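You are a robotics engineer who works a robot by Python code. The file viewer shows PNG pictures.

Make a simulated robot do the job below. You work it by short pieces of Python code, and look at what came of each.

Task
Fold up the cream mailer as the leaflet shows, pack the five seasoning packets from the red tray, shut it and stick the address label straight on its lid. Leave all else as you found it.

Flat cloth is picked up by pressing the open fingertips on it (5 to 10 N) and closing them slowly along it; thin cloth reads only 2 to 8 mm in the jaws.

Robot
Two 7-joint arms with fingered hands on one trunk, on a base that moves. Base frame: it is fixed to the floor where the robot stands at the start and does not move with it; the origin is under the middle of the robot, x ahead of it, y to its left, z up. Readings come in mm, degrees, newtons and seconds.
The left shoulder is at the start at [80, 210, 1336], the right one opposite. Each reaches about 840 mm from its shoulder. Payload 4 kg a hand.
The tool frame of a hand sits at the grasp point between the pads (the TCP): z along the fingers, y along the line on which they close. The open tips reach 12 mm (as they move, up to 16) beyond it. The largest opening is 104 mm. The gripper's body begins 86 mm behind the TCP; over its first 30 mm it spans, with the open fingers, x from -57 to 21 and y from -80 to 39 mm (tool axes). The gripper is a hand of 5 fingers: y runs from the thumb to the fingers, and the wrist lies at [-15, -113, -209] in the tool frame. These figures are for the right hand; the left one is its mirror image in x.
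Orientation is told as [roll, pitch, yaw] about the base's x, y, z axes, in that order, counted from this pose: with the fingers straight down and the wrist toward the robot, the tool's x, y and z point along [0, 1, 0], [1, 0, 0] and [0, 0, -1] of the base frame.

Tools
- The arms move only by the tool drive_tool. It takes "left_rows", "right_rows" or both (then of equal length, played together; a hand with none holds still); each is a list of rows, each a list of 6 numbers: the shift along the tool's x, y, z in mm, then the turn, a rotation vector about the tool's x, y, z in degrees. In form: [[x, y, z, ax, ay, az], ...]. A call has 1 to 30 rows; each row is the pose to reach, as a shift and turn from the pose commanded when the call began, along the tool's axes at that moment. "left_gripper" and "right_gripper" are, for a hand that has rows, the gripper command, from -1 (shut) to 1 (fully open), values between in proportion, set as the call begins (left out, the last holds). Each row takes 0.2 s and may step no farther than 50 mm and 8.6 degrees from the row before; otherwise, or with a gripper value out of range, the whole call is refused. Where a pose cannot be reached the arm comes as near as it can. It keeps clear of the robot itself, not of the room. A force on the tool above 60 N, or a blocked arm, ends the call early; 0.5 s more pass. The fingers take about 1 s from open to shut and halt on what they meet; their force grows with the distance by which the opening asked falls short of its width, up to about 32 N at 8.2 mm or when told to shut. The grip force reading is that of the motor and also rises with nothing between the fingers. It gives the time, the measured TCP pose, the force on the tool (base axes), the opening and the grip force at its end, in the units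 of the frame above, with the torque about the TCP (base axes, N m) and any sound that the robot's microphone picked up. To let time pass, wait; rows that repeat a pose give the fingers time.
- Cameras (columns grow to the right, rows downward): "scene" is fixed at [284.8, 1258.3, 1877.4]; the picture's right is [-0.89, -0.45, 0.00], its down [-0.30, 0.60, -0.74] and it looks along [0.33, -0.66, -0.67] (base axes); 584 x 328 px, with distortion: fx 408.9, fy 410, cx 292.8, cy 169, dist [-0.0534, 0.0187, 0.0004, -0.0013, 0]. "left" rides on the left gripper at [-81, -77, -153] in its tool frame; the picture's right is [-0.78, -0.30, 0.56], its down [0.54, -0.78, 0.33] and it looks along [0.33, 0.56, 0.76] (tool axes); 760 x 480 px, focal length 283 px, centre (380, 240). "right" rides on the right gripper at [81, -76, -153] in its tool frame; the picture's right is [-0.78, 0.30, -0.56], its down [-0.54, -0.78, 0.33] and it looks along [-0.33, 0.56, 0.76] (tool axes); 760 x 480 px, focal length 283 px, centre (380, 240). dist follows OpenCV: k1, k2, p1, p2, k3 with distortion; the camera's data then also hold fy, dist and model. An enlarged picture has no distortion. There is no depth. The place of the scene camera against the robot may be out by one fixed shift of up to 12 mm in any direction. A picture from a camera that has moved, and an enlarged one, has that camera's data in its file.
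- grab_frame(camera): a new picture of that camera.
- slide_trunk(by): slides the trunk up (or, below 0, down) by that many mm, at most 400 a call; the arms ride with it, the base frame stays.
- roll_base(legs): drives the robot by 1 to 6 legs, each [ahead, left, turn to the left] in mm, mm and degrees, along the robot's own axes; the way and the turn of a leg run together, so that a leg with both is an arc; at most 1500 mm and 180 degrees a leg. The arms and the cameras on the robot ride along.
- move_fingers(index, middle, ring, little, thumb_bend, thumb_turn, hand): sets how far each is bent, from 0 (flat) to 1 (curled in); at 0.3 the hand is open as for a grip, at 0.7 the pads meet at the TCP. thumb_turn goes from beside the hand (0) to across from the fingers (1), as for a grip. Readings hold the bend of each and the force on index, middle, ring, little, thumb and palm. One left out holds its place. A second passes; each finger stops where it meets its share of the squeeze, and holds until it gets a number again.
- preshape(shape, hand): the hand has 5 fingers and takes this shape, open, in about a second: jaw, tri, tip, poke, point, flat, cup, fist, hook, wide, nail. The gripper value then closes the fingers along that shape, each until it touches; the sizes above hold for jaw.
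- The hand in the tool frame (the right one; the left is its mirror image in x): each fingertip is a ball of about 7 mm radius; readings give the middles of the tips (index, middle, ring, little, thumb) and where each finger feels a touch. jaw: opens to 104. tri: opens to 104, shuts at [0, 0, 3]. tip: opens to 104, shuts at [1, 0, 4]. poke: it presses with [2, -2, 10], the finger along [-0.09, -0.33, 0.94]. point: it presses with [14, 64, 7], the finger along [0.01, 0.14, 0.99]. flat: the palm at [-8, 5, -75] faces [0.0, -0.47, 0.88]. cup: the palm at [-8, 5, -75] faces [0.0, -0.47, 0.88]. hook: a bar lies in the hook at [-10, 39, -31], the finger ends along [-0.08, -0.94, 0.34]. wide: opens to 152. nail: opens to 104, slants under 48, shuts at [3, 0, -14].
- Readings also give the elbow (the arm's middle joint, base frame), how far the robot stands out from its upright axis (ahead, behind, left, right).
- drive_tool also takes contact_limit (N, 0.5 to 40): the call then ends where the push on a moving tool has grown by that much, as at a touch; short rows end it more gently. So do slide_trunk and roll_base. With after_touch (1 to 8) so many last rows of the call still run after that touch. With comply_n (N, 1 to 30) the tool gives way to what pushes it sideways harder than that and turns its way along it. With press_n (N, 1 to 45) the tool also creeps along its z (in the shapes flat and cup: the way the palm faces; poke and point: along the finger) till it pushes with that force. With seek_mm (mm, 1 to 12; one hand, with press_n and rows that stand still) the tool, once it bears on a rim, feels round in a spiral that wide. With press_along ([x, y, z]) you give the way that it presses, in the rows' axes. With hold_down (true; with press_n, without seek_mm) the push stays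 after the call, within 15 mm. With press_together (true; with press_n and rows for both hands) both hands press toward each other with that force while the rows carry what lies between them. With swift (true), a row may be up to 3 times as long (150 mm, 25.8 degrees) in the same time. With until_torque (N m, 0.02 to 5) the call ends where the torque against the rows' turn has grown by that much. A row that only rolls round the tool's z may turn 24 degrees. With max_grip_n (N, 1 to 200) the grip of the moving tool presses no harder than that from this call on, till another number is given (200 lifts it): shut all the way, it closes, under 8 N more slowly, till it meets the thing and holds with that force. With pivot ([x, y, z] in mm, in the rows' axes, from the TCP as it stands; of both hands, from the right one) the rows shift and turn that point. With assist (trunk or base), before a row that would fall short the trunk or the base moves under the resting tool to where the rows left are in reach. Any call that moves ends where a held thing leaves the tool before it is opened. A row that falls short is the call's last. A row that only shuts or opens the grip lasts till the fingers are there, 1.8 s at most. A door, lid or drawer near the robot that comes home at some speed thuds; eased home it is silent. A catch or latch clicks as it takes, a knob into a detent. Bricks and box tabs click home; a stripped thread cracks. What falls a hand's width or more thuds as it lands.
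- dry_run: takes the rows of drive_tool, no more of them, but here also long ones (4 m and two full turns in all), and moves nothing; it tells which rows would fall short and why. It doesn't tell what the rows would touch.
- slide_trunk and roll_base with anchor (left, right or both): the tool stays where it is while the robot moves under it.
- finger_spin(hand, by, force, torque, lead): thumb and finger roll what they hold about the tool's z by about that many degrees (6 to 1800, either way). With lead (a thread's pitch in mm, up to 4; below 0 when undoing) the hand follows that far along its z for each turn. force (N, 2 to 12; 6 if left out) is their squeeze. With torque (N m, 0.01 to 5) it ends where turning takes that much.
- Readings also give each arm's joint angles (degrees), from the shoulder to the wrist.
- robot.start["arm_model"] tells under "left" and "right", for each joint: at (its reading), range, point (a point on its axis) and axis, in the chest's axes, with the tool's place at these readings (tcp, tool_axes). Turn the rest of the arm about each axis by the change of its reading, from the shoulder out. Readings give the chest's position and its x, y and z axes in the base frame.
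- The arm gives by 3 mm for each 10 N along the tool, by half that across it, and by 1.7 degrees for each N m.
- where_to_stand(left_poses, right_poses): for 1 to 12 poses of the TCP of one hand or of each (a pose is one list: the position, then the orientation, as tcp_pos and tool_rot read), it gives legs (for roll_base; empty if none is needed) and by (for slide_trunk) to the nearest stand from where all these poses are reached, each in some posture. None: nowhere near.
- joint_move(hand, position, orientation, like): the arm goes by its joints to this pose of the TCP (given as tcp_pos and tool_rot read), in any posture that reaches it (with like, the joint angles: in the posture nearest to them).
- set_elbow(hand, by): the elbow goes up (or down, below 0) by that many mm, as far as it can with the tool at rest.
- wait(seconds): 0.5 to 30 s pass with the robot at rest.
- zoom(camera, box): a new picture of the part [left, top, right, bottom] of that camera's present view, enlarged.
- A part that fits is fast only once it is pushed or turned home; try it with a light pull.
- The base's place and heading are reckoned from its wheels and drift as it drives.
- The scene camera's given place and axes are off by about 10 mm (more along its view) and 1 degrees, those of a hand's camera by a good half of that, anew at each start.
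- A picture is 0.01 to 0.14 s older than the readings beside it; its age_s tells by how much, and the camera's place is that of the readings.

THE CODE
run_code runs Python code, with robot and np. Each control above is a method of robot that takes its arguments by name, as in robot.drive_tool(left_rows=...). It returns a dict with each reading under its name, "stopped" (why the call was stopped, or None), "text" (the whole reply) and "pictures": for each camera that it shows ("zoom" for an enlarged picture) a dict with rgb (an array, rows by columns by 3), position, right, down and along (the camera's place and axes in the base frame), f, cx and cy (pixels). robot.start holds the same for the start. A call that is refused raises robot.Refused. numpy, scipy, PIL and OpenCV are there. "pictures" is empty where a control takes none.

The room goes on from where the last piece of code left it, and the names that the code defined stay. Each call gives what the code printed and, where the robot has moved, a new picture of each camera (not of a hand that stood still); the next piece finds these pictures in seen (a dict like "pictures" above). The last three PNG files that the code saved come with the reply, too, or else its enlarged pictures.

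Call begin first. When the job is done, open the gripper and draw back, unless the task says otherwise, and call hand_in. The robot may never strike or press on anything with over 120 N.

Request:
begin()

```text
The code runs in /workdir/runs/start0.
time_s: 0.0
left_tcp_pos: [381.6, 257.3, 1099.5]
left_tool_rot: [0.0, 0.2, 0.0]
left_wrist_force: [1.0, -0.6, -0.3]
left_torque: [0.02, -0.02, -0.01]
left_width: 103.7
left_gripper_force: 0.1
left_shape: jaw
left_bend: [0.3, 0.3, 0.3, 0.3, 0.3, 0.97]
left_finger forces: [0.1, 0.1, 0.0, 0.0, 0.0, 0.0]
left_fingertips: [[-6.0, 57.5, 3.1], [10.9, 59.0, 4.0], [28.2, 59.7, 0.0], [43.4, 56.0, -19.1], [-0.7, -58.5, 2.8]]
left_joint angles: [22.3, 15.5, -3.9, 134.0, 12.9, -113.2, -9.1]
left_elbow: [135.8, 230.9, 1041.5]
right_tcp_pos: [500.7, -434.2, 1099.5]
right_tool_rot: [0.1, 0.1, 0.0]
right_wrist_force: [0.5, -0.4, 0.5]
right_torque: [0.02, -0.01, -0.03]
right_width: 103.4
right_gripper_force: 0.1
right_shape: jaw
right_bend: [0.3, 0.3, 0.3, 0.3, 0.3, 0.97]
right_finger forces: [0.0, 0.1, 0.1, 0.0, 0.0, 0.1]
right_fingertips: [[7.0, 58.4, 3.0], [-10.6, 59.1, 3.8], [-28.2, 59.5, 0.5], [-43.1, 57.1, -19.2], [-0.7, -59.4, 2.3]]
right_joint angles: [46.6, 40.8, -11.9, 91.8, 28.5, -98.1, -22.7]
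right_elbow: [202.1, -342.6, 1098.3]
trunk travel left (down, up): [-711.0, 129.0]
robot x, y, heading: [-1.4, 1.6, 0.0]
stands out: [577.0, 270.0, 319.0, 497.0]
chest position: [2.7, -0.8, 1335.6]
chest axes: [[1.0, 0.0, -0.0021], [0.0, 1.0, 0.0006], [0.0021, -0.0006, 1.0]]
at 0 s; pictures: scene, right, left
```

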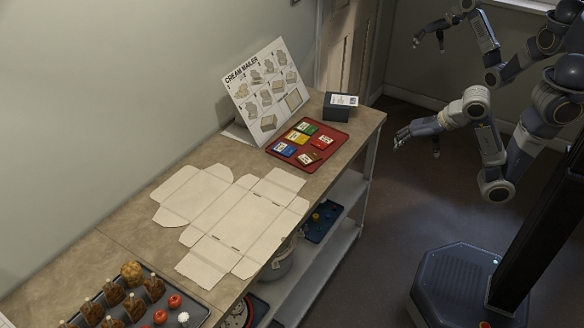

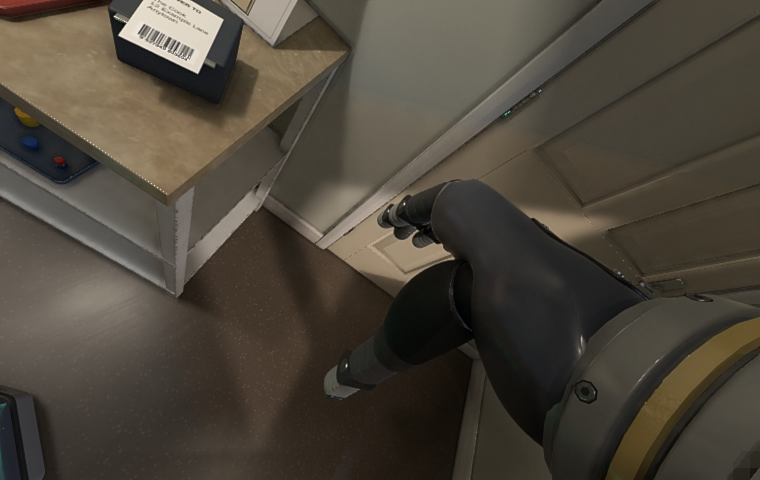

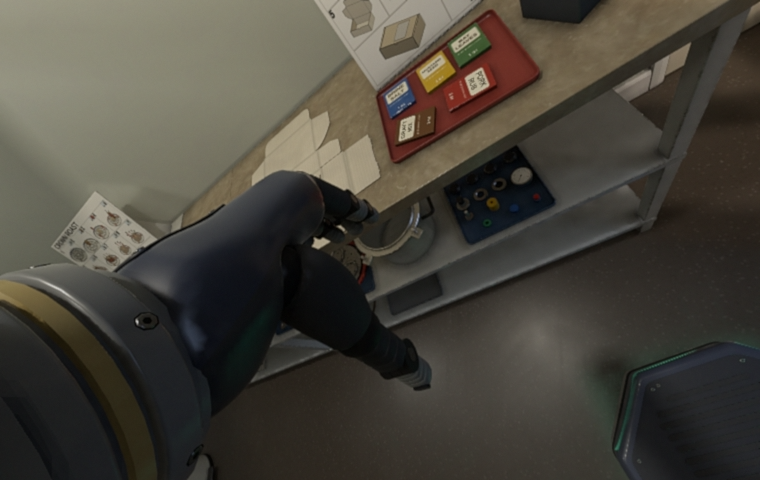

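```python
import numpy as np, cv2
from PIL import Image
print(robot.start.keys())
print({k:v for k,v in robot.start['pictures']['scene'].items() if k!='rgb'})
r=robot.zoom(camera='scene', box=[215,30,315,150]); Image.fromarray(r['pictures']['zoom']['rgb']).save('a.png'); print(r['text'], {k:v for k,v in r['pictures']['zoom'].items() if k!='rgb'}, r['pictures']['zoom']['rgb'].shape)
r=robot.zoom(camera='scene', box=[140,150,320,300]); Image.fromarray(r['pictures']['zoom']['rgb']).save('b.png')
r=robot.zoom(camera='scene', box=[255,80,375,180]); Image.fromarray(r['pictures']['zoom']['rgb']).save('c.png')
print(robot.start['arm_model'])
```

```text
dict_keys(['stopped', 'text', 'time_s', 'left_tcp_pos', 'left_tool_rot', 'left_wrist_force', 'left_torque', 'left_width', 'left_gripper_force', 'left_shape', 'left_bend', 'left_finger forces', 'left_fingertips', 'left_joint angles', 'left_elbow', 'right_tcp_pos', 'right_tool_rot', 'right_wrist_force', 'right_torque', 'right_width', 'right_gripper_force', 'right_shape', 'right_bend', 'right_finger forces', 'right_fingertips', 'right_joint angles', 'right_elbow', 'trunk travel left (down, up)', 'robot x, y, heading', 'stands out', 'chest position', 'chest axes', 'pictures', 'arm_model'])
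{'position': array([ 284.8, 1258.3, 1877.4]), 'right': array([-0.8937, -0.4487,  0.    ]), 'down': array([-0.3017,  0.6009, -0.7402]), 'along': array([ 0.3322, -0.6615, -0.6724]), 'f': 408.9, 'cx': 292.8, 'cy': 169.0, 'fy': 410.0, 'dist': array([-0.0534,  0.0187,  0.0004, -0.0013,  0.    ]), 'model': 'radial', 'age_s': 0.1}
2.71 times; it has an f, cx and cy of its own {'position': array([ 284.8, 1258.3, 1877.4]), 'right': array([-0.8937, -0.4487,  0.    ]), 'down': array([-0.3017,  0.6009, -0.7402]), 'along': array([ 0.3322, -0.6615, -0.6724]), 'f': 1108.2, 'cx': 367.6, 'cy': 378.5, 'age_s': 0.1} (327, 584, 3)
{'left': {'at': [22.26, 15.51, -3.94, 134.04, 12.92, -113.24, -9.12], 'range': [[-107.0, 107.0], [-66.0, 124.0], [-147.0, 147.0], [2.0, 147.0], [-164.0, 164.0], [-115.0, 115.0], [-172.0, 172.0]], 'point': [[77.1, 210.8, 70.1], [77.2, 210.7, 0.1], [99.7, 219.8, -86.5], [133.8, 235.0, -294.2], [164.0, 243.4, -201.3], [262.8, 273.2, -25.3], [305.1, 273.1, -81.1]], 'axis': [[-0.0021, 0.0006, 1.0], [0.3788, -0.9255, 0.0013], [-0.2494, -0.1007, 0.9631], [0.3167, -0.9484, -0.0172], [-0.4844, -0.1462, -0.8625], [0.1263, -0.9873, 0.0964], [-0.6042, 0.0005, 0.7968]], 'slides': [False, False, False, False, False, False, False], 'tcp': [376.9, 258.1, -234.2], 'tool_axes': [[0.0, 1.0, -0.0006], [1.0, 0.0, 0.003], [0.003, -0.0006, -1.0]]}, 'right': {'at': [46.63, 40.81, -11.89, 91.85, 28.5, -98.13, -22.66], 'range': [[-107.0, 107.0], [-66.0, 124.0], [-147.0, 147.0], [2.0, 147.0], [-164.0, 164.0], [-115.0, 115.0], [-172.0, 172.0]], 'point': [[77.1, -209.2, 70.4], [77.2, -209.3, 0.4], [117.8, -252.0, -67.6], [199.2, -344.0, -239.2], [251.4, -370.8, -160.6], [382.4, -448.5, -24.9], [424.8, -448.5, -80.7]], 'axis': [[0.0021, -0.0006, -1.0], [-0.7269, -0.6867, -0.0011], [0.4503, -0.4754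, -0.7557], [-0.6045, -0.7853, 0.1338], [0.6422, -0.381, 0.6651], [-0.3063, -0.923, -0.233], [0.6048, 0.0004, -0.7964]], 'slides': [False, False, False, False, False, False, False], 'tcp': [496.7, -433.4, -233.7], 'tool_axes': [[-0.0005, 1.0, 0.0], [1.0, 0.0005, 0.0037], [0.0037, 0.0, -1.0]]}}
at 0 s; pictures: a.png, b.png, c.png
```

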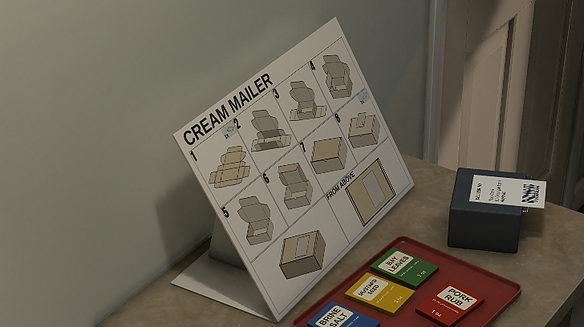

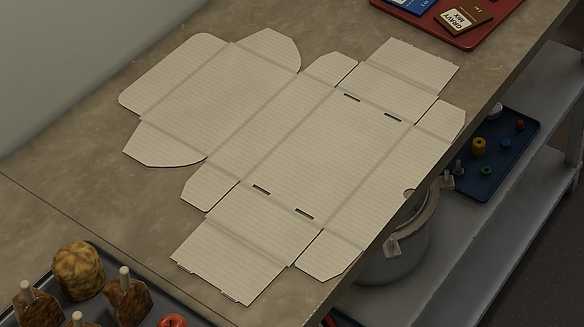

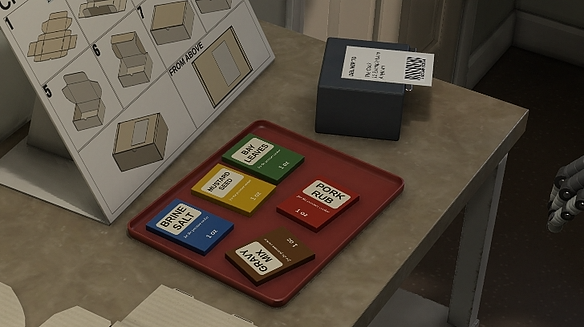

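```python
import time
def Z(cam,box,name=None,scale=1):
    r=robot.zoom(camera=cam, box=box); p=r['pictures']['zoom']
    if name:
        im=Image.fromarray(p['rgb'])
        if scale!=1: im=im.resize((int(im.width*scale),int(im.height*scale)),Image.LANCZOS)
        im.save(name)
    return p
Z('scene',[222,55,282,95],'a.png',2);Z('scene',[250,42,310,82],'b.png',2);Z('scene',[235,85,305,140],'c.png',2)
```

```text
at 0 s; pictures: a.png, b.png, c.png
```

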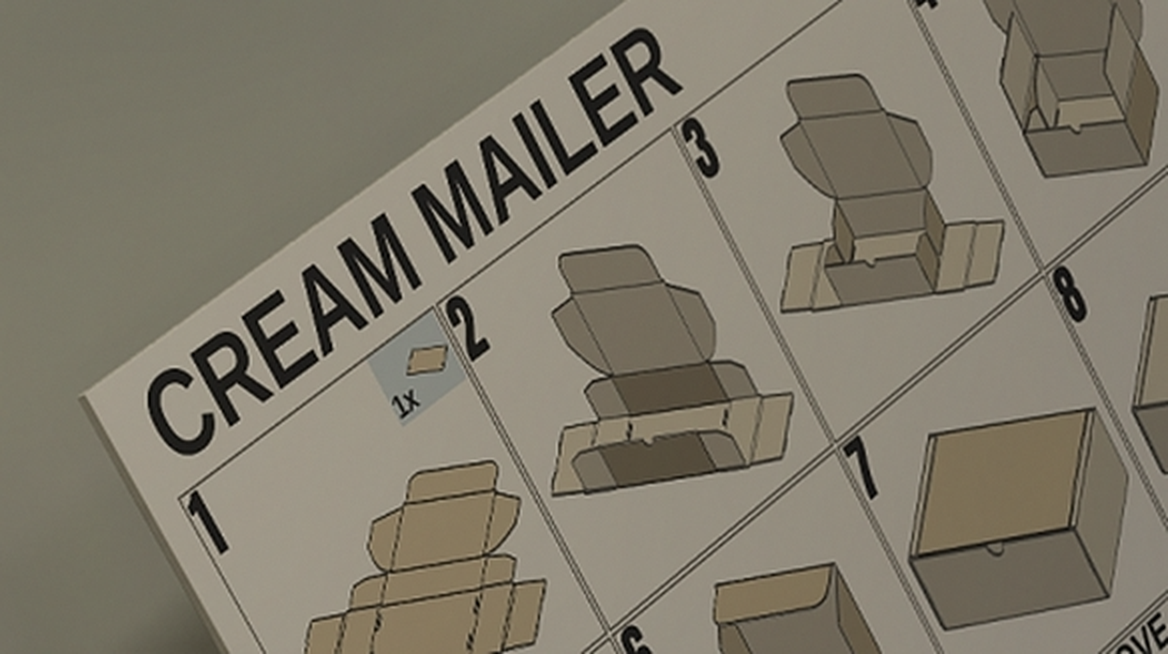

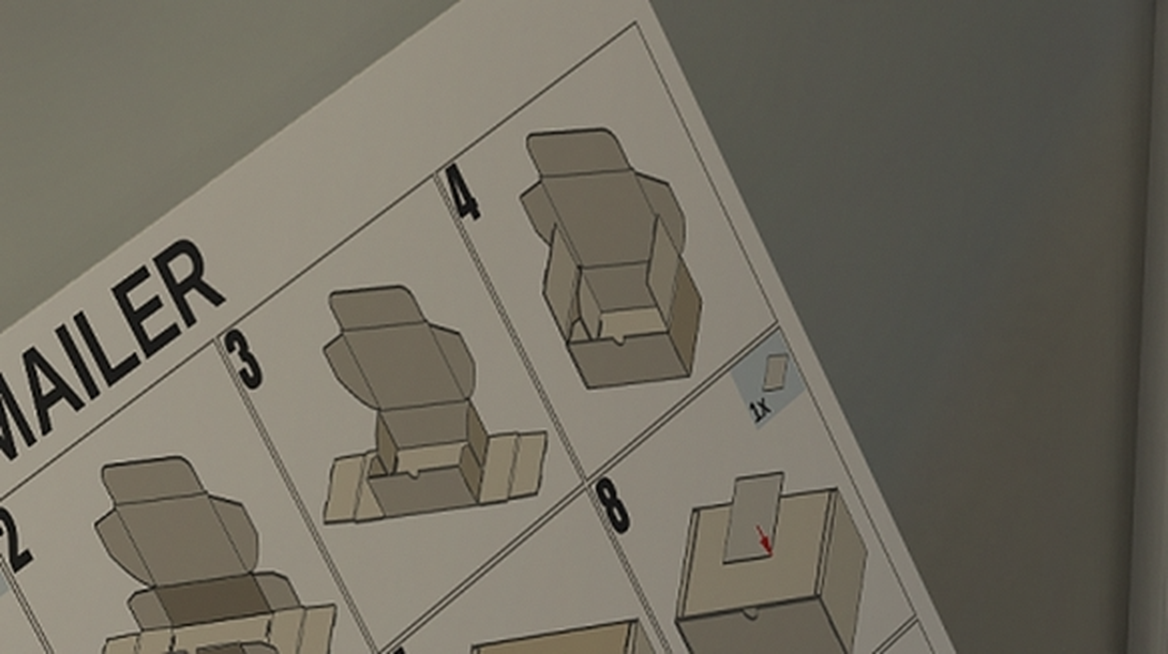

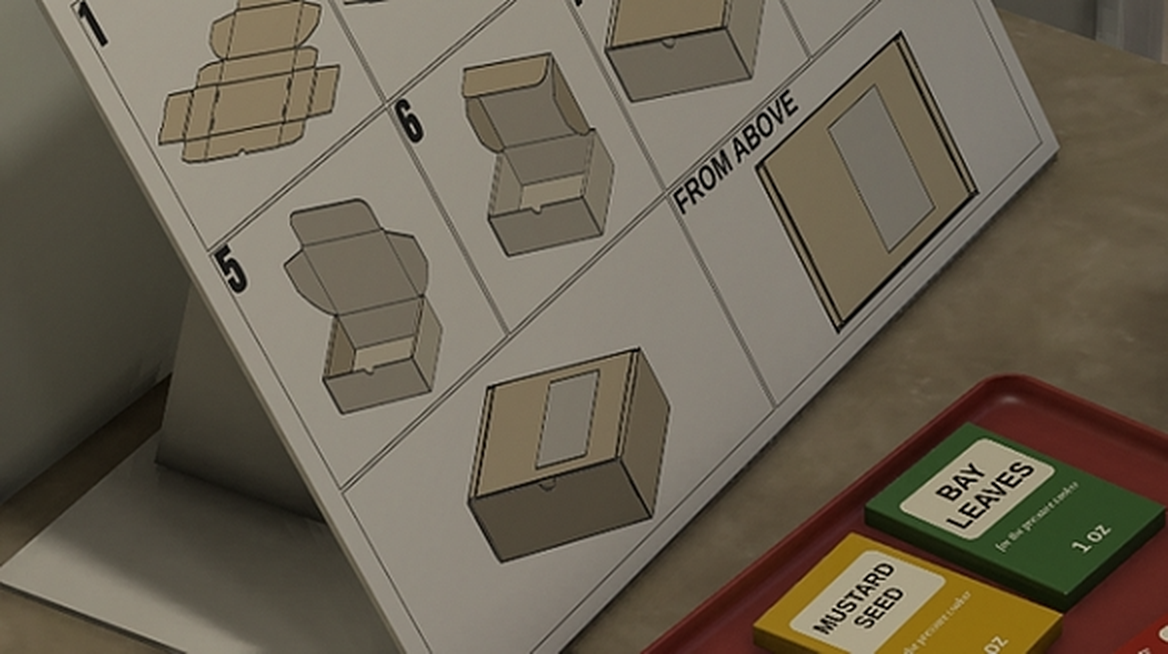

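```python
from scipy.spatial.transform import Rotation as Rot
def ray(p,u,v):
    f=p['f']; fy=p.get('fy',f)
    x=(u-p['cx'])/f; y=(v-p['cy'])/fy
    if 'dist' in p:
        K=np.array([[f,0,p['cx']],[0,fy,p['cy']],[0,0,1.]])
        x,y=cv2.undistortPoints(np.array([[[u,v]]],float),K,np.array(p['dist'],float))[0,0]
    d=x*np.array(p['right'])+y*np.array(p['down'])+np.array(p['along'])
    return np.array(p['position'],float),d/np.linalg.norm(d)
def onz(p,u,v,z):
    o,d=ray(p,u,v); return o+d*(z-o[2])/d[2]
def proj(p,P):
    P=np.atleast_2d(np.array(P,float))-p['position']
    X=P@p['right'];Y=P@p['down'];Zz=P@p['along']
    x=X/Zz;y=Y/Zz
    if 'dist' in p:
        k1,k2,p1,p2,k3=p['dist']; r2=x*x+y*y; s=1+k1*r2+k2*r2**2+k3*r2**3
        x,y=x*s+2*p1*x*y+p2*(r2+2*x*x), y*s+p1*(r2+2*y*y)+2*p2*x*y
    return np.stack([p['cx']+p['f']*x,p['cy']+p.get('fy',p['f'])*y],1)
def tri(*obs):
    A=np.zeros((3,3));b=np.zeros(3);rs=[]
    for p,u,v in obs:
        o,d=ray(p,u,v);M=np.eye(3)-np.outer(d,d);A+=M;b+=M@o;rs.append((o,M))
    X=np.linalg.solve(A,b)
    return X,[round(float(np.linalg.norm(M@(X-o))),1) for o,M in rs]
np.set_printoptions(precision=1,suppress=True,linewidth=160)
S0=robot.start['pictures']
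print(tri((S0['scene'],386.5,113.5),(S0['right'],168,195)))
for k in ['left','right']: print({a:b for a,b in S0[k].items() if a!='rgb'})
for uv in [(386.5,113.5),(222,314),(100,230),(175,268),(209,290),(305,180),(276,167),(150,196),(188,165)]:
    print(uv,onz(S0['scene'],*uv,860))
```

```text
(array([ 581.5, -239.9,  865.7]), [0.4, 0.4])
{'position': array([ 304.6,  174.9, 1253.2]), 'right': array([-0.3, -0.8, -0.6]), 'down': array([-0.8,  0.5, -0.3]), 'along': array([ 0.6,  0.3, -0.8]), 'f': 283.0, 'cx': 380.0, 'cy': 240.0, 'age_s': 0.114}
{'position': array([ 424.2, -354.2, 1252.2]), 'right': array([ 0.3, -0.8,  0.6]), 'down': array([-0.8, -0.5, -0.3]), 'along': array([ 0.6, -0.3, -0.8]), 'f': 283.0, 'cx': 380.0, 'cy': 240.0, 'age_s': 0.118}
(386.5, 113.5) [ 582.8 -248.1  860. ]
(222, 314) [698.3 856.9 860. ]
(100, 230) [1209.9  794.2  860. ]
(175, 268) [903.  798.1 860. ]
(209, 290) [771.5 812.7 860. ]
(305, 180) [721.9 290.1 860. ]
(276, 167) [848.3 275.6 860. ]
(150, 196) [1167.6  603.6  860. ]
(188, 165) [1148.7  413.8  860. ]
at 0 s; pictures: none, as the robot has not moved
```

```python
def rect(p,x0,x1,y0,y1,z,s=2.0,grid=50,name=None,T=None):
    # top view: image up = +x, image left = +y ; T: optional function local->base
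    W=int((y1-y0)*s);H=int((x1-x0)*s)
    jj,ii=np.meshgrid(np.arange(W),np.arange(H))
    P=np.stack([x1-ii/s,y1-jj/s,np.full(ii.shape,z,float)],-1).reshape(-1,3)
    if T is not None: P=T(P)
    uv=proj(p,P).reshape(H,W,2).astype(np.float32)
    im=cv2.remap(p['rgb'],uv[...,0],uv[...,1],cv2.INTER_CUBIC)
    im=np.ascontiguousarray(im)
    if grid:
        ov=im.copy()
        for x in np.arange(np.ceil(x0/grid)*grid,x1,grid):
            r=int(round((x1-x)*s)); cv2.line(ov,(0,r),(W,r),(0,255,255),1); cv2.putText(im,str(int(x)),(2,r-2),0,0.4,(255,255,0),1); cv2.putText(ov,str(int(x)),(2,r-2),0,0.4,(255,255,0),1)
        for y in np.arange(np.ceil(y0/grid)*grid,y1,grid):
            c=int(round((y1-y)*s)); cv2.line(ov,(c,0),(c,H),(0,255,255),1); cv2.putText(im,str(int(y)),(c+2,12),0,0.4,(255,255,0),1); cv2.putText(ov,str(int(y)),(c+2,12),0,0.4,(255,255,0),1)
        im=cv2.addWeighted(im,0.75,ov,0.25,0)
    if name: Image.fromarray(im).save(name)
    return im
p=Z('scene',[140,150,320,300])
rect(p,600,1300,200,900,865,1.5,50,'a.png')
rect(S0['scene'],450,1400,-400,1300,865,0.7,100,'b.png');
```

```text
at 0 s; pictures: a.png, b.png
```

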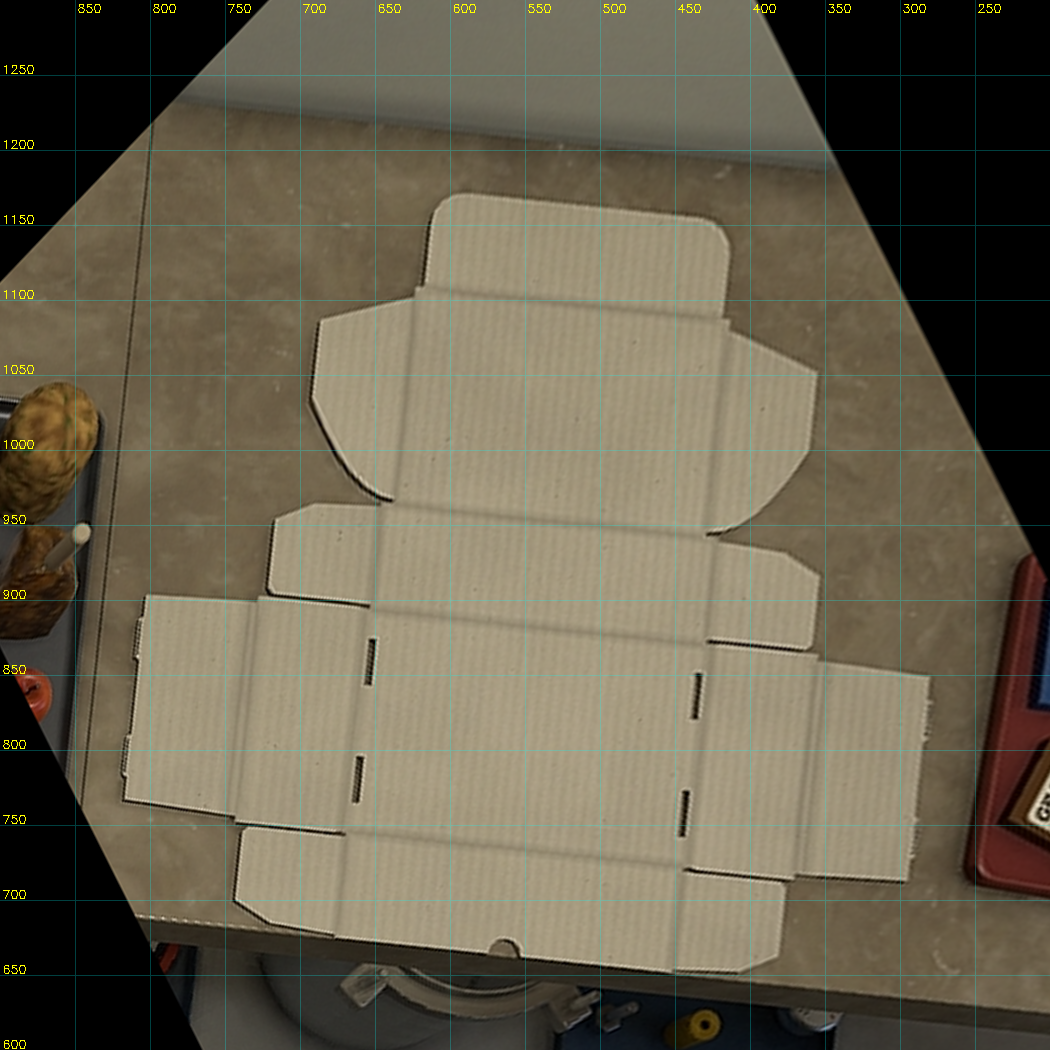

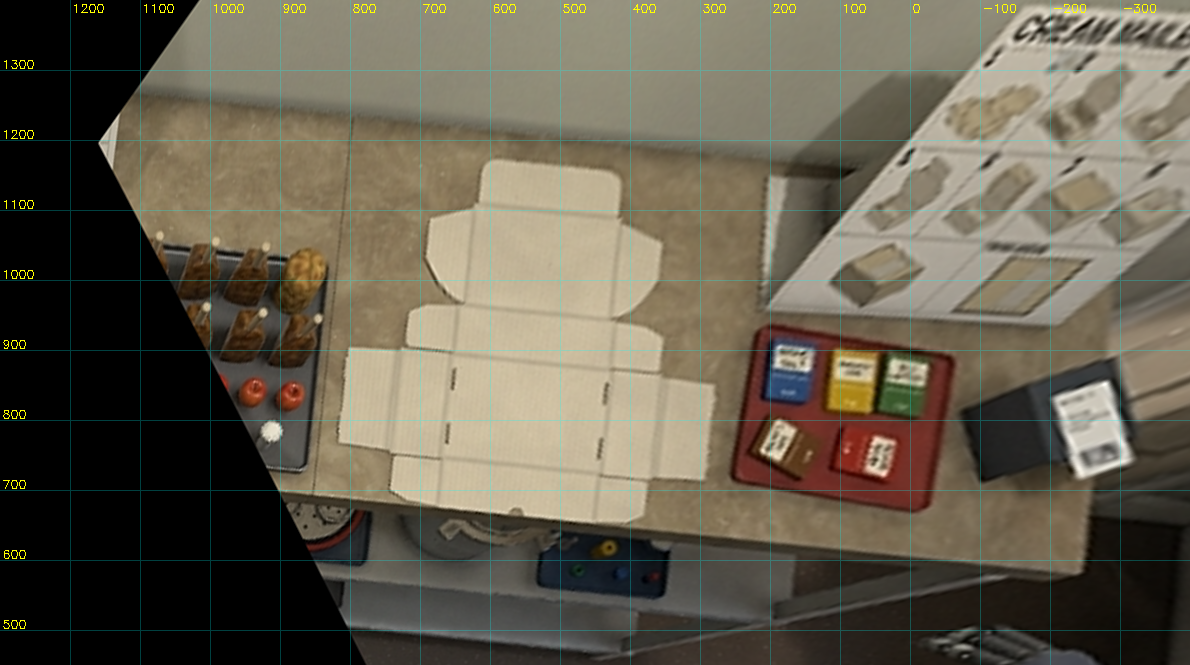

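```python
for z in (150,200,250,300): print(z,onz(S0['scene'],425,253,z),onz(S0['scene'],410,292,z),onz(S0['left'],628,373,z))
r=robot.roll_base(legs=[[0,610,0],[0,0,-6],[170,0,0]])
print(r['text'])
```

```text
150 [ 239.6 -172.9  150. ] [250.3  83.9 150. ] [248.2 104.2 150. ]
200 [ 240.9 -131.5  200. ] [251.3 117.9 200. ] [250.7 107.4 200. ]
250 [242.2 -90.1 250. ] [252.3 151.9 250. ] [253.3 110.6 250. ]
300 [243.5 -48.6 300. ] [253.3 185.9 300. ] [255.8 113.8 300. ]
time_s: 5.9
left_tcp_pos: [582.8, 809.3, 1098.9]
left_tool_rot: [0.1, 0.2, -6.6]
left_wrist_force: [-0.4, -0.4, -1.1]
left_torque: [0.0, 0.01, 0.03]
left_width: 103.8
left_gripper_force: 0.0
left_shape: jaw
left_bend: [0.3, 0.3, 0.3, 0.3, 0.3, 0.97]
left_finger forces: [0.0, 0.0, 0.1, 0.0, 0.0, 0.1]
left_fingertips: [[-6.0, 57.5, 3.1], [10.9, 59.0, 4.0], [28.2, 59.7, 0.0], [43.4, 56.0, -19.1], [-0.7, -58.5, 2.8]]
left_joint angles: [22.2, 15.6, -4.0, 134.0, 12.9, -113.4, -9.1]
left_elbow: [332.8, 815.1, 1041.1]
right_tcp_pos: [623.9, 109.6, 1100.5]
right_tool_rot: [0.1, 0.1, -6.5]
right_wrist_force: [0.2, 0.4, 0.3]
right_torque: [-0.01, 0.03, 0.04]
right_width: 103.4
right_gripper_force: 0.0
right_shape: jaw
right_bend: [0.3, 0.3, 0.3, 0.3, 0.3, 0.97]
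right_finger forces: [0.1, 0.0, 0.1, 0.1, 0.0, 0.0]
right_fingertips: [[7.0, 58.4, 3.0], [-10.6, 59.1, 3.8], [-28.2, 59.5, 0.5], [-43.1, 57.1, -19.2], [-0.7, -59.4, 2.3]]
right_joint angles: [46.6, 40.9, -11.9, 91.8, 28.5, -98.3, -22.7]
right_elbow: [333.9, 232.0, 1096.1]
trunk travel left (down, up): [-711.0, 129.0]
robot x, y, heading: [174.3, 598.2, -6.6]
stands out: [578.0, 270.0, 319.0, 497.0]
chest position: [179.0, 597.1, 1336.3]
chest axes: [[0.9935, -0.1135, -0.0026], [0.1135, 0.9935, 0.0006], [0.0025, -0.0009, 1.0]]
at 6 s; pictures: scene, right, left
```

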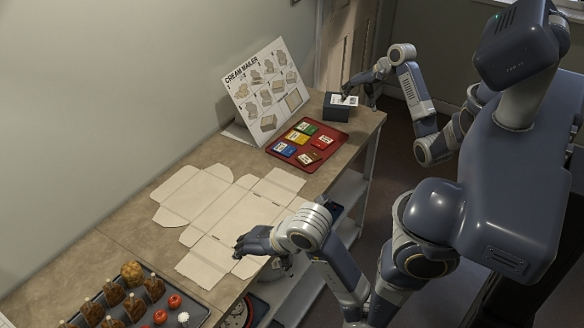

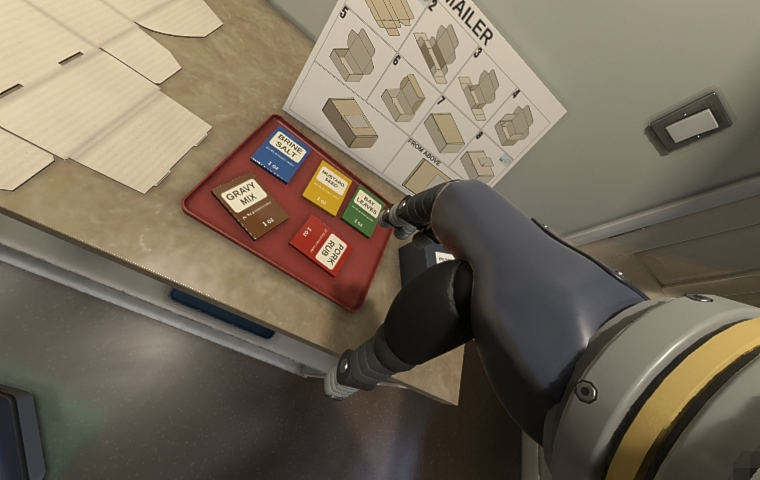

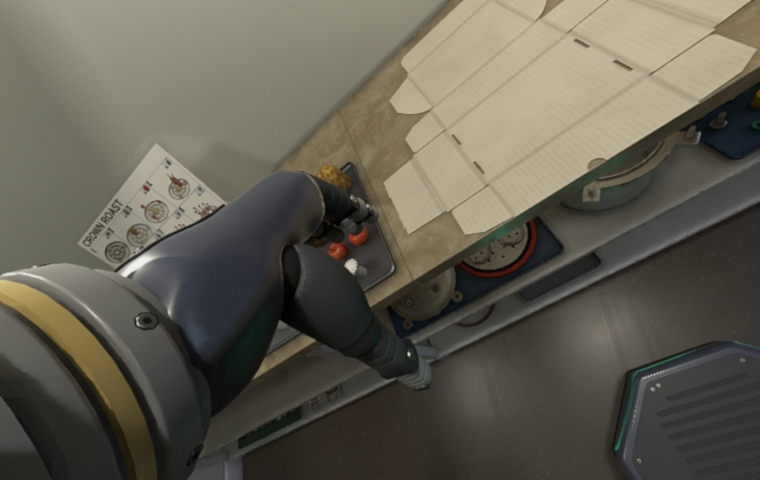

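```python
Z('right',[330,0,570,150],'a.png',1.5);Z('right',[290,60,530,210],'b.png',1.5);Z('right',[170,100,450,320],'c.png',1.5);
```

```text
at 6 s; pictures: a.png, b.png, c.png
```

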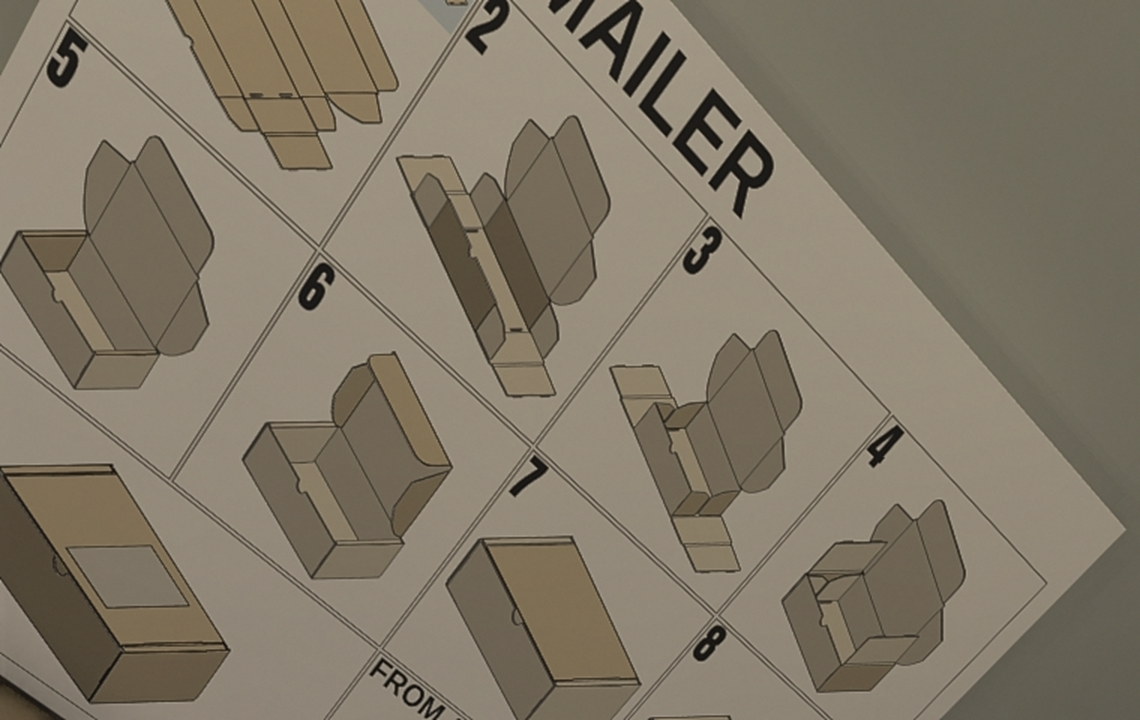

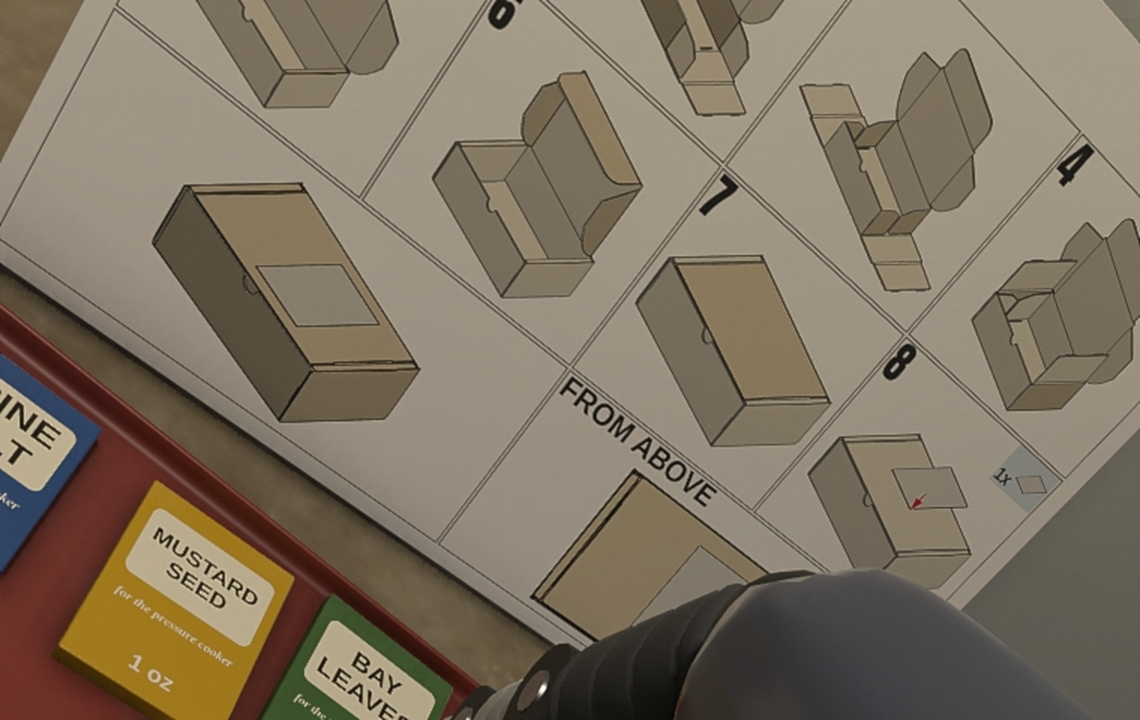

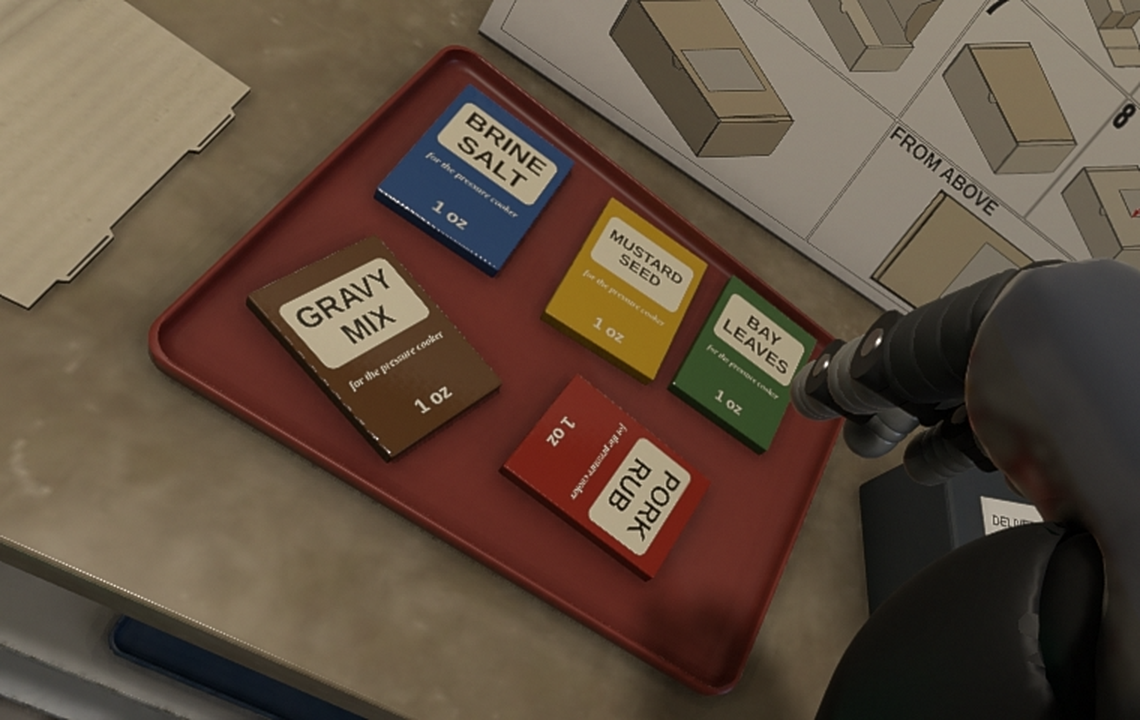

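```python
R0=np.array([[0,1,0],[1,0,0],[0,0,-1.]]).T
def rpy2R(rpy): return Rot.from_euler('xyz',rpy,degrees=True).as_matrix()@R0
def R2rpy(R): return Rot.from_matrix(R@R0.T).as_euler('xyz',degrees=True)
def Rx(a): return Rot.from_euler('x',a,degrees=True).as_matrix()
def Ry(a): return Rot.from_euler('y',a,degrees=True).as_matrix()
def Rz(a): return Rot.from_euler('z',a,degrees=True).as_matrix()
ST={}
CMD={}
def upd(r,reset=True):
    for k,v in r.items():
        if k not in('pictures','text'): ST[k]=v
    return r
def meas(h): return np.array(ST[h+'_tcp_pos'],float),rpy2R(ST[h+'_tool_rot'])
upd(r)
for h in('left','right'): CMD[h]=meas(h)
FT={}
for b in [0,0.1,0.2,0.3,0.4,0.5,0.6,0.7,0.8,0.9,1.0]:
    r=upd(robot.move_fingers(hand='right',index=b,middle=b,ring=b,little=b,thumb_bend=0,thumb_turn=0))
    FT[b]=np.array(r['right_fingertips']); print(b,r['right_bend'],r['right_fingertips'])
r=upd(robot.move_fingers(hand='right',index=0,middle=0,ring=0,little=0))
TT={}
for t in [0,0.5,1.0]:
  for b in [0,0.3,0.5,0.7,1.0]:
    r=upd(robot.move_fingers(hand='right',thumb_bend=b,thumb_turn=t))
    TT[t,b]=np.array(r['right_fingertips'][4]); print(t,b,r['right_bend'][4:],r['right_fingertips'][4])
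r=upd(robot.preshape(hand='right',shape='flat'));print(r['text'])
```

```text
0 [0.05, 0.0, 0.0, 0.0, 0.06, 0.34] [[11.3, 88.7, -16.5], [-11.4, 109.4, -23.0], [-32.1, 98.0, -23.7], [-52.6, 76.6, -35.7], [91.8, -64.3, -50.9]]
0.1 [0.09, 0.1, 0.1, 0.08, 0.11, 0.02] [[8.7, 85.3, -12.7], [-9.6, 92.0, -8.5], [-30.7, 86.2, -12.6], [-49.3, 71.2, -29.3], [107.5, -41.7, -87.8]]
0.2 [0.2, 0.2, 0.2, 0.2, 0.0, 0.05] [[8.1, 72.7, -3.5], [-10.5, 76.5, 0.4], [-28.6, 73.7, -4.9], [-45.7, 64.3, -23.3], [106.6, -46.7, -90.6]]
0.3 [0.3, 0.3, 0.3, 0.3, 0.0, 0.05] [[5.9, 58.5, 3.7], [-10.9, 59.1, 3.8], [-27.1, 59.7, 0.4], [-44.1, 57.5, -18.8], [106.6, -46.7, -90.6]]
0.4 [0.4, 0.4, 0.4, 0.39, 0.0, 0.05] [[5.7, 47.1, 4.2], [-11.0, 46.8, 3.9], [-26.3, 47.0, -0.3], [-42.7, 48.1, -14.6], [106.6, -46.7, -90.6]]
0.5 [0.5, 0.49, 0.5, 0.41, 0.0, 0.05] [[6.6, 33.4, 4.7], [-11.0, 34.1, 3.6], [-27.2, 33.9, 0.4], [-45.0, 44.4, -14.1], [106.6, -46.7, -90.6]]
0.6 [0.6, 0.6, 0.6, 0.47, 0.0, 0.05] [[6.3, 20.1, 4.4], [-10.1, 20.2, 3.2], [-27.1, 20.7, -0.2], [-46.3, 35.9, -10.9], [106.6, -46.7, -90.6]]
0.7 [0.69, 0.7, 0.7, 0.55, 0.0, 0.05] [[5.4, 6.3, 4.4], [-10.8, 7.7, 4.7], [-26.8, 6.1, -0.1], [-44.5, 25.4, -8.8], [106.6, -46.7, -90.6]]
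0.8 [0.79, 0.8, 0.8, 0.62, 0.0, 0.05] [[4.9, -9.9, -10.7], [-8.6, -9.8, -15.4], [-24.1, -11.0, -18.5], [-40.4, 15.1, -9.0], [106.6, -46.7, -90.6]]
0.9 [0.89, 0.9, 0.9, 0.7, 0.0, 0.05] [[4.1, -16.9, -34.9], [-9.7, -13.5, -38.4], [-23.7, -16.7, -43.2], [-41.3, 4.8, -11.7], [106.6, -46.7, -90.6]]
1.0 [0.99, 1.0, 1.0, 0.72, 0.0, 0.05] [[5.0, -7.9, -55.6], [-8.7, -6.8, -57.2], [-24.8, -10.7, -62.8], [-40.0, 0.5, -12.0], [106.6, -46.7, -90.6]]
0 0 [0.0, 0.05] [106.6, -46.7, -90.6]
0 0.3 [0.34, 0.02] [107.4, -29.1, -79.9]
0 0.5 [0.4, 0.12] [99.8, -6.3, -70.7]
0 0.7 [0.77, 0.14] [92.1, 16.9, -64.0]
0 1.0 [1.0, 0.04] [39.1, 41.5, -52.3]
0.5 0 [0.0, 0.4] [77.0, -71.2, -35.8]
0.5 0.3 [0.3, 0.5] [71.2, -56.5, -21.0]
0.5 0.5 [0.16, 0.52] [69.2, -48.1, -17.6]
0.5 0.7 [0.14, 0.5] [62.9, -14.5, -9.8]
0.5 1.0 [0.96, 0.24] [39.0, 31.8, -30.2]
1.0 0 [0.07, 0.59] [57.0, -76.4, -22.8]
1.0 0.3 [0.32, 0.97] [1.2, -59.7, 0.3]
1.0 0.5 [0.32, 1.0] [-2.0, -46.9, 4.2]
1.0 0.7 [0.22, 1.0] [-0.5, -15.1, 4.7]
1.0 1.0 [0.77, 0.84] [4.4, 17.1, -4.8]
time_s: 38.6
left_tcp_pos: [582.4, 809.3, 1101.2]
left_tool_rot: [0.1, 0.2, -6.6]
left_wrist_force: [-0.1, 0.2, -0.4]
left_torque: [0.02, 0.03, -0.01]
left_width: 103.8
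left_gripper_force: 0.1
left_shape: jaw
left_bend: [0.3, 0.3, 0.3, 0.3, 0.3, 0.97]
left_finger forces: [0.0, 0.0, 0.1, 0.0, 0.1, 0.0]
left_fingertips: [[-6.0, 57.5, 3.1], [10.9, 59.0, 4.0], [28.2, 59.7, 0.0], [43.4, 56.0, -19.1], [-0.7, -58.5, 2.8]]
left_joint angles: [22.2, 15.6, -4.0, 134.0, 12.9, -113.3, -9.1]
left_elbow: [332.8, 815.1, 1041.1]
right_tcp_pos: [622.8, 109.8, 1100.8]
right_tool_rot: [0.1, 0.1, -6.5]
right_wrist_force: [0.5, 0.2, -0.7]
right_torque: [-0.01, -0.02, 0.01]
right_width: 96.0
right_gripper_force: 0.1
right_shape: flat
right_bend: [0.0, 0.0, 0.0, 0.0, 0.34, 0.18]
right_finger forces: [0.1, 0.0, 0.1, 0.0, 0.1, 0.0]
right_fingertips: [[12.1, 95.6, -25.2], [-10.6, 106.1, -20.2], [-31.8, 96.5, -24.1], [-54.8, 75.4, -36.4], [43.4, 53.0, -43.1]]
right_joint angles: [46.7, 40.9, -11.8, 92.0, 28.6, -98.5, -22.5]
right_elbow: [334.8, 234.0, 1096.8]
trunk travel left (down, up): [-711.0, 129.0]
robot x, y, heading: [174.2, 598.2, -6.6]
stands out: [616.0, 270.0, 319.0, 497.0]
chest position: [177.3, 597.7, 1334.8]
chest axes: [[0.9935, -0.1136, -0.0021], [0.1136, 0.9935, 0.0006], [0.002, -0.0008, 1.0]]
at 39 s; pictures: scene, right
```

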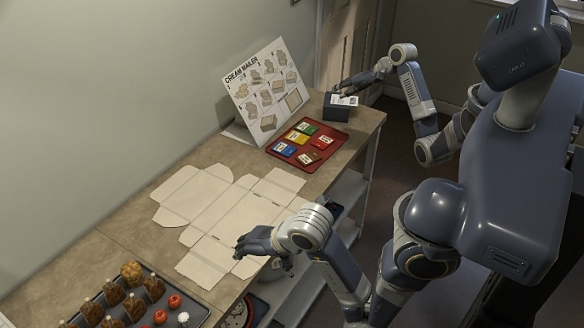

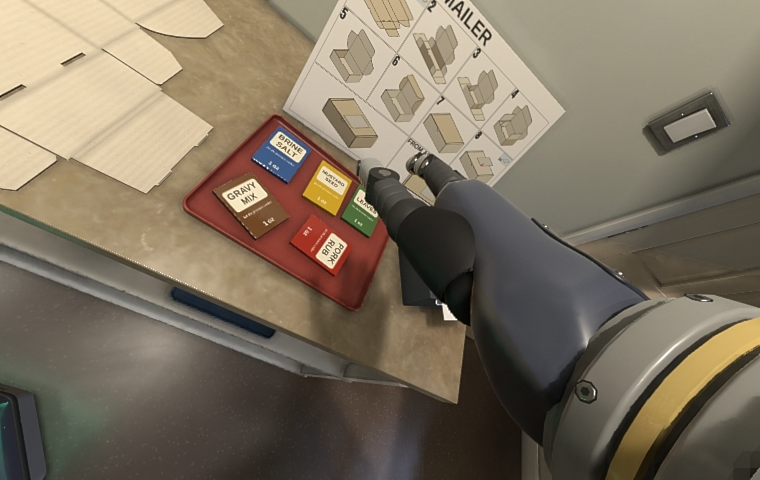

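```python
from scipy.spatial.transform import Slerp
def interp(a,b,t):
    rv=Rot.from_matrix(a[1].T@b[1]).as_rotvec()
    return a[0]+(b[0]-a[0])*t, a[1]@Rot.from_rotvec(rv*t).as_matrix()
def dist(a,b): return np.linalg.norm(a[0]-b[0]), np.degrees(np.linalg.norm(Rot.from_matrix(a[1].T@b[1]).as_rotvec()))
def torow(c,q): return [*map(float,c[1].T@(q[0]-c[0])),*map(float,np.degrees(Rot.from_matrix(c[1].T@q[1]).as_rotvec()))]
def densify(paths,mm,deg):
    hs=list(paths); n=len(paths[hs[0]]); out={h:[] for h in hs}; prev={h:CMD[h] for h in hs}
    for i in range(n):
        k=1
        for h in hs:
            d,a=dist(prev[h],paths[h][i]); k=max(k,int(np.ceil(d/mm-1e-6)),int(np.ceil(a/deg-1e-6)))
        for h in hs:
            out[h]+=[interp(prev[h],paths[h][i],(j+1)/k) for j in range(k)]; prev[h]=paths[h][i]
    return out
def recmd(h):
    p,R=meas(h); F=np.array(ST[h+'_wrist_force'])
    if np.linalg.norm(F)>2.5:
        f=R.T@F; p=p-R@(f*np.array([.15,.15,.3]))
    CMD[h]=(p,R)
LAST={}
def go(left=None,right=None,mm=35,deg=7,quiet=True,**kw):
    paths={}
    for h,v in(('left',left),('right',right)):
        if v is not None: paths[h]=[v] if isinstance(v,tuple) else list(v)
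    P=densify(paths,mm,deg); hs=list(P); n=len(P[hs[0]]); i=0
    nch=int(np.ceil(n/30)); per=int(np.ceil(n/nch))
    while i<n:
        a={h+'_rows':[torow(CMD[h],q) for q in P[h][i:i+per]] for h in hs}
        r=upd(robot.drive_tool(**a,**kw)); LAST['r']=r
        for h in hs:
            tgt=P[h][min(i+per,n)-1]; F=np.linalg.norm(ST[h+'_wrist_force']); e=dist(meas(h),tgt)
            if r['stopped'] or 'press_n' in kw or 'comply_n' in kw or e[0]>8 or e[1]>4: recmd(h)
            elif F<2.5 and (e[0]>2 or e[1]>1): CMD[h]=meas(h)
            else: CMD[h]=tgt
            if (e[0]>4 or e[1]>2) and not r['stopped'] and 'press_n' not in kw: print('  !off',h,np.round(e,1))
        extra=[l for l in r['text'].split('\n') if not any(l.startswith(s) for s in('time_s','left_','right_','trunk travel','robot x','stands out','chest'))]
        if extra: print('  >>',' | '.join(extra))
        if r['stopped']: break
        i+=per
    return r
def shape(h,s):
    r=upd(robot.preshape(hand=h,shape=s)); return r
def grip(h,g,n=1,**kw):
    return go(**{h:[CMD[h]]*n,h+'_gripper':g},**kw)
for h in('left','right'): CMD[h]=meas(h)
go(right=(np.array([700,420,1130.]),rpy2R([35,0,20])),left=(np.array([560,900,1100.]),rpy2R([0,0,10])))
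print(LAST['r']['text'])
p=Z('scene',[220,60,400,200],'a.png',2)
```

```text
>> left joints allow a turn about the tool's z of: [230.0, -30.0] | right joints allow a turn about the tool's z of: [140.0, -80.0]
time_s: 41.8
left_tcp_pos: [558.3, 902.6, 1099.7]
left_tool_rot: [0.0, 0.0, 9.9]
left_wrist_force: [0.3, 0.0, 0.1]
left_torque: [-0.01, 0.0, 0.01]
left_width: 103.8
left_gripper_force: 0.1
left_shape: jaw
left_bend: [0.3, 0.3, 0.3, 0.3, 0.3, 0.97]
left_finger forces: [0.0, 0.0, 0.0, 0.0, 0.0, 0.0]
left_fingertips: [[-6.0, 57.5, 3.1], [10.9, 59.0, 4.0], [28.2, 59.7, 0.0], [43.4, 56.0, -19.1], [-0.7, -58.5, 2.8]]
left_joint angles: [32.6, 14.9, 5.2, 134.7, 12.7, -113.9, -12.7]
left_elbow: [328.0, 820.4, 1043.6]
right_tcp_pos: [699.8, 420.6, 1131.0]
right_tool_rot: [34.8, 0.0, 19.9]
right_wrist_force: [0.4, -0.4, 0.0]
right_torque: [0.02, -0.03, -0.02]
right_width: 96.0
right_gripper_force: 0.0
right_shape: flat
right_bend: [0.0, 0.0, 0.0, 0.0, 0.32, 0.0]
right_finger forces: [0.1, 0.0, 0.0, 0.1, 0.1, 0.0]
right_fingertips: [[12.1, 95.6, -25.2], [-10.6, 106.1, -20.2], [-31.8, 96.5, -24.1], [-54.8, 75.4, -36.4], [39.8, 56.6, -47.3]]
right_joint angles: [15.9, 43.6, -8.5, 82.4, 52.8, -99.1, -1.4]
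right_elbow: [406.7, 305.8, 1106.7]
left joints allow a turn about the tool's z of: [230.0, -30.0]
right joints allow a turn about the tool's z of: [140.0, -80.0]
trunk travel left (down, up): [-711.0, 129.0]
robot x, y, heading: [174.2, 598.2, -6.6]
stands out: [658.0, 270.0, 412.0, 336.0]
chest position: [175.9, 598.8, 1336.6]
chest axes: [[0.9935, -0.1135, -0.0022], [0.1135, 0.9935, -0.0001], [0.0022, -0.0001, 1.0]]
at 42 s; pictures: scene, right, left, a.png
```

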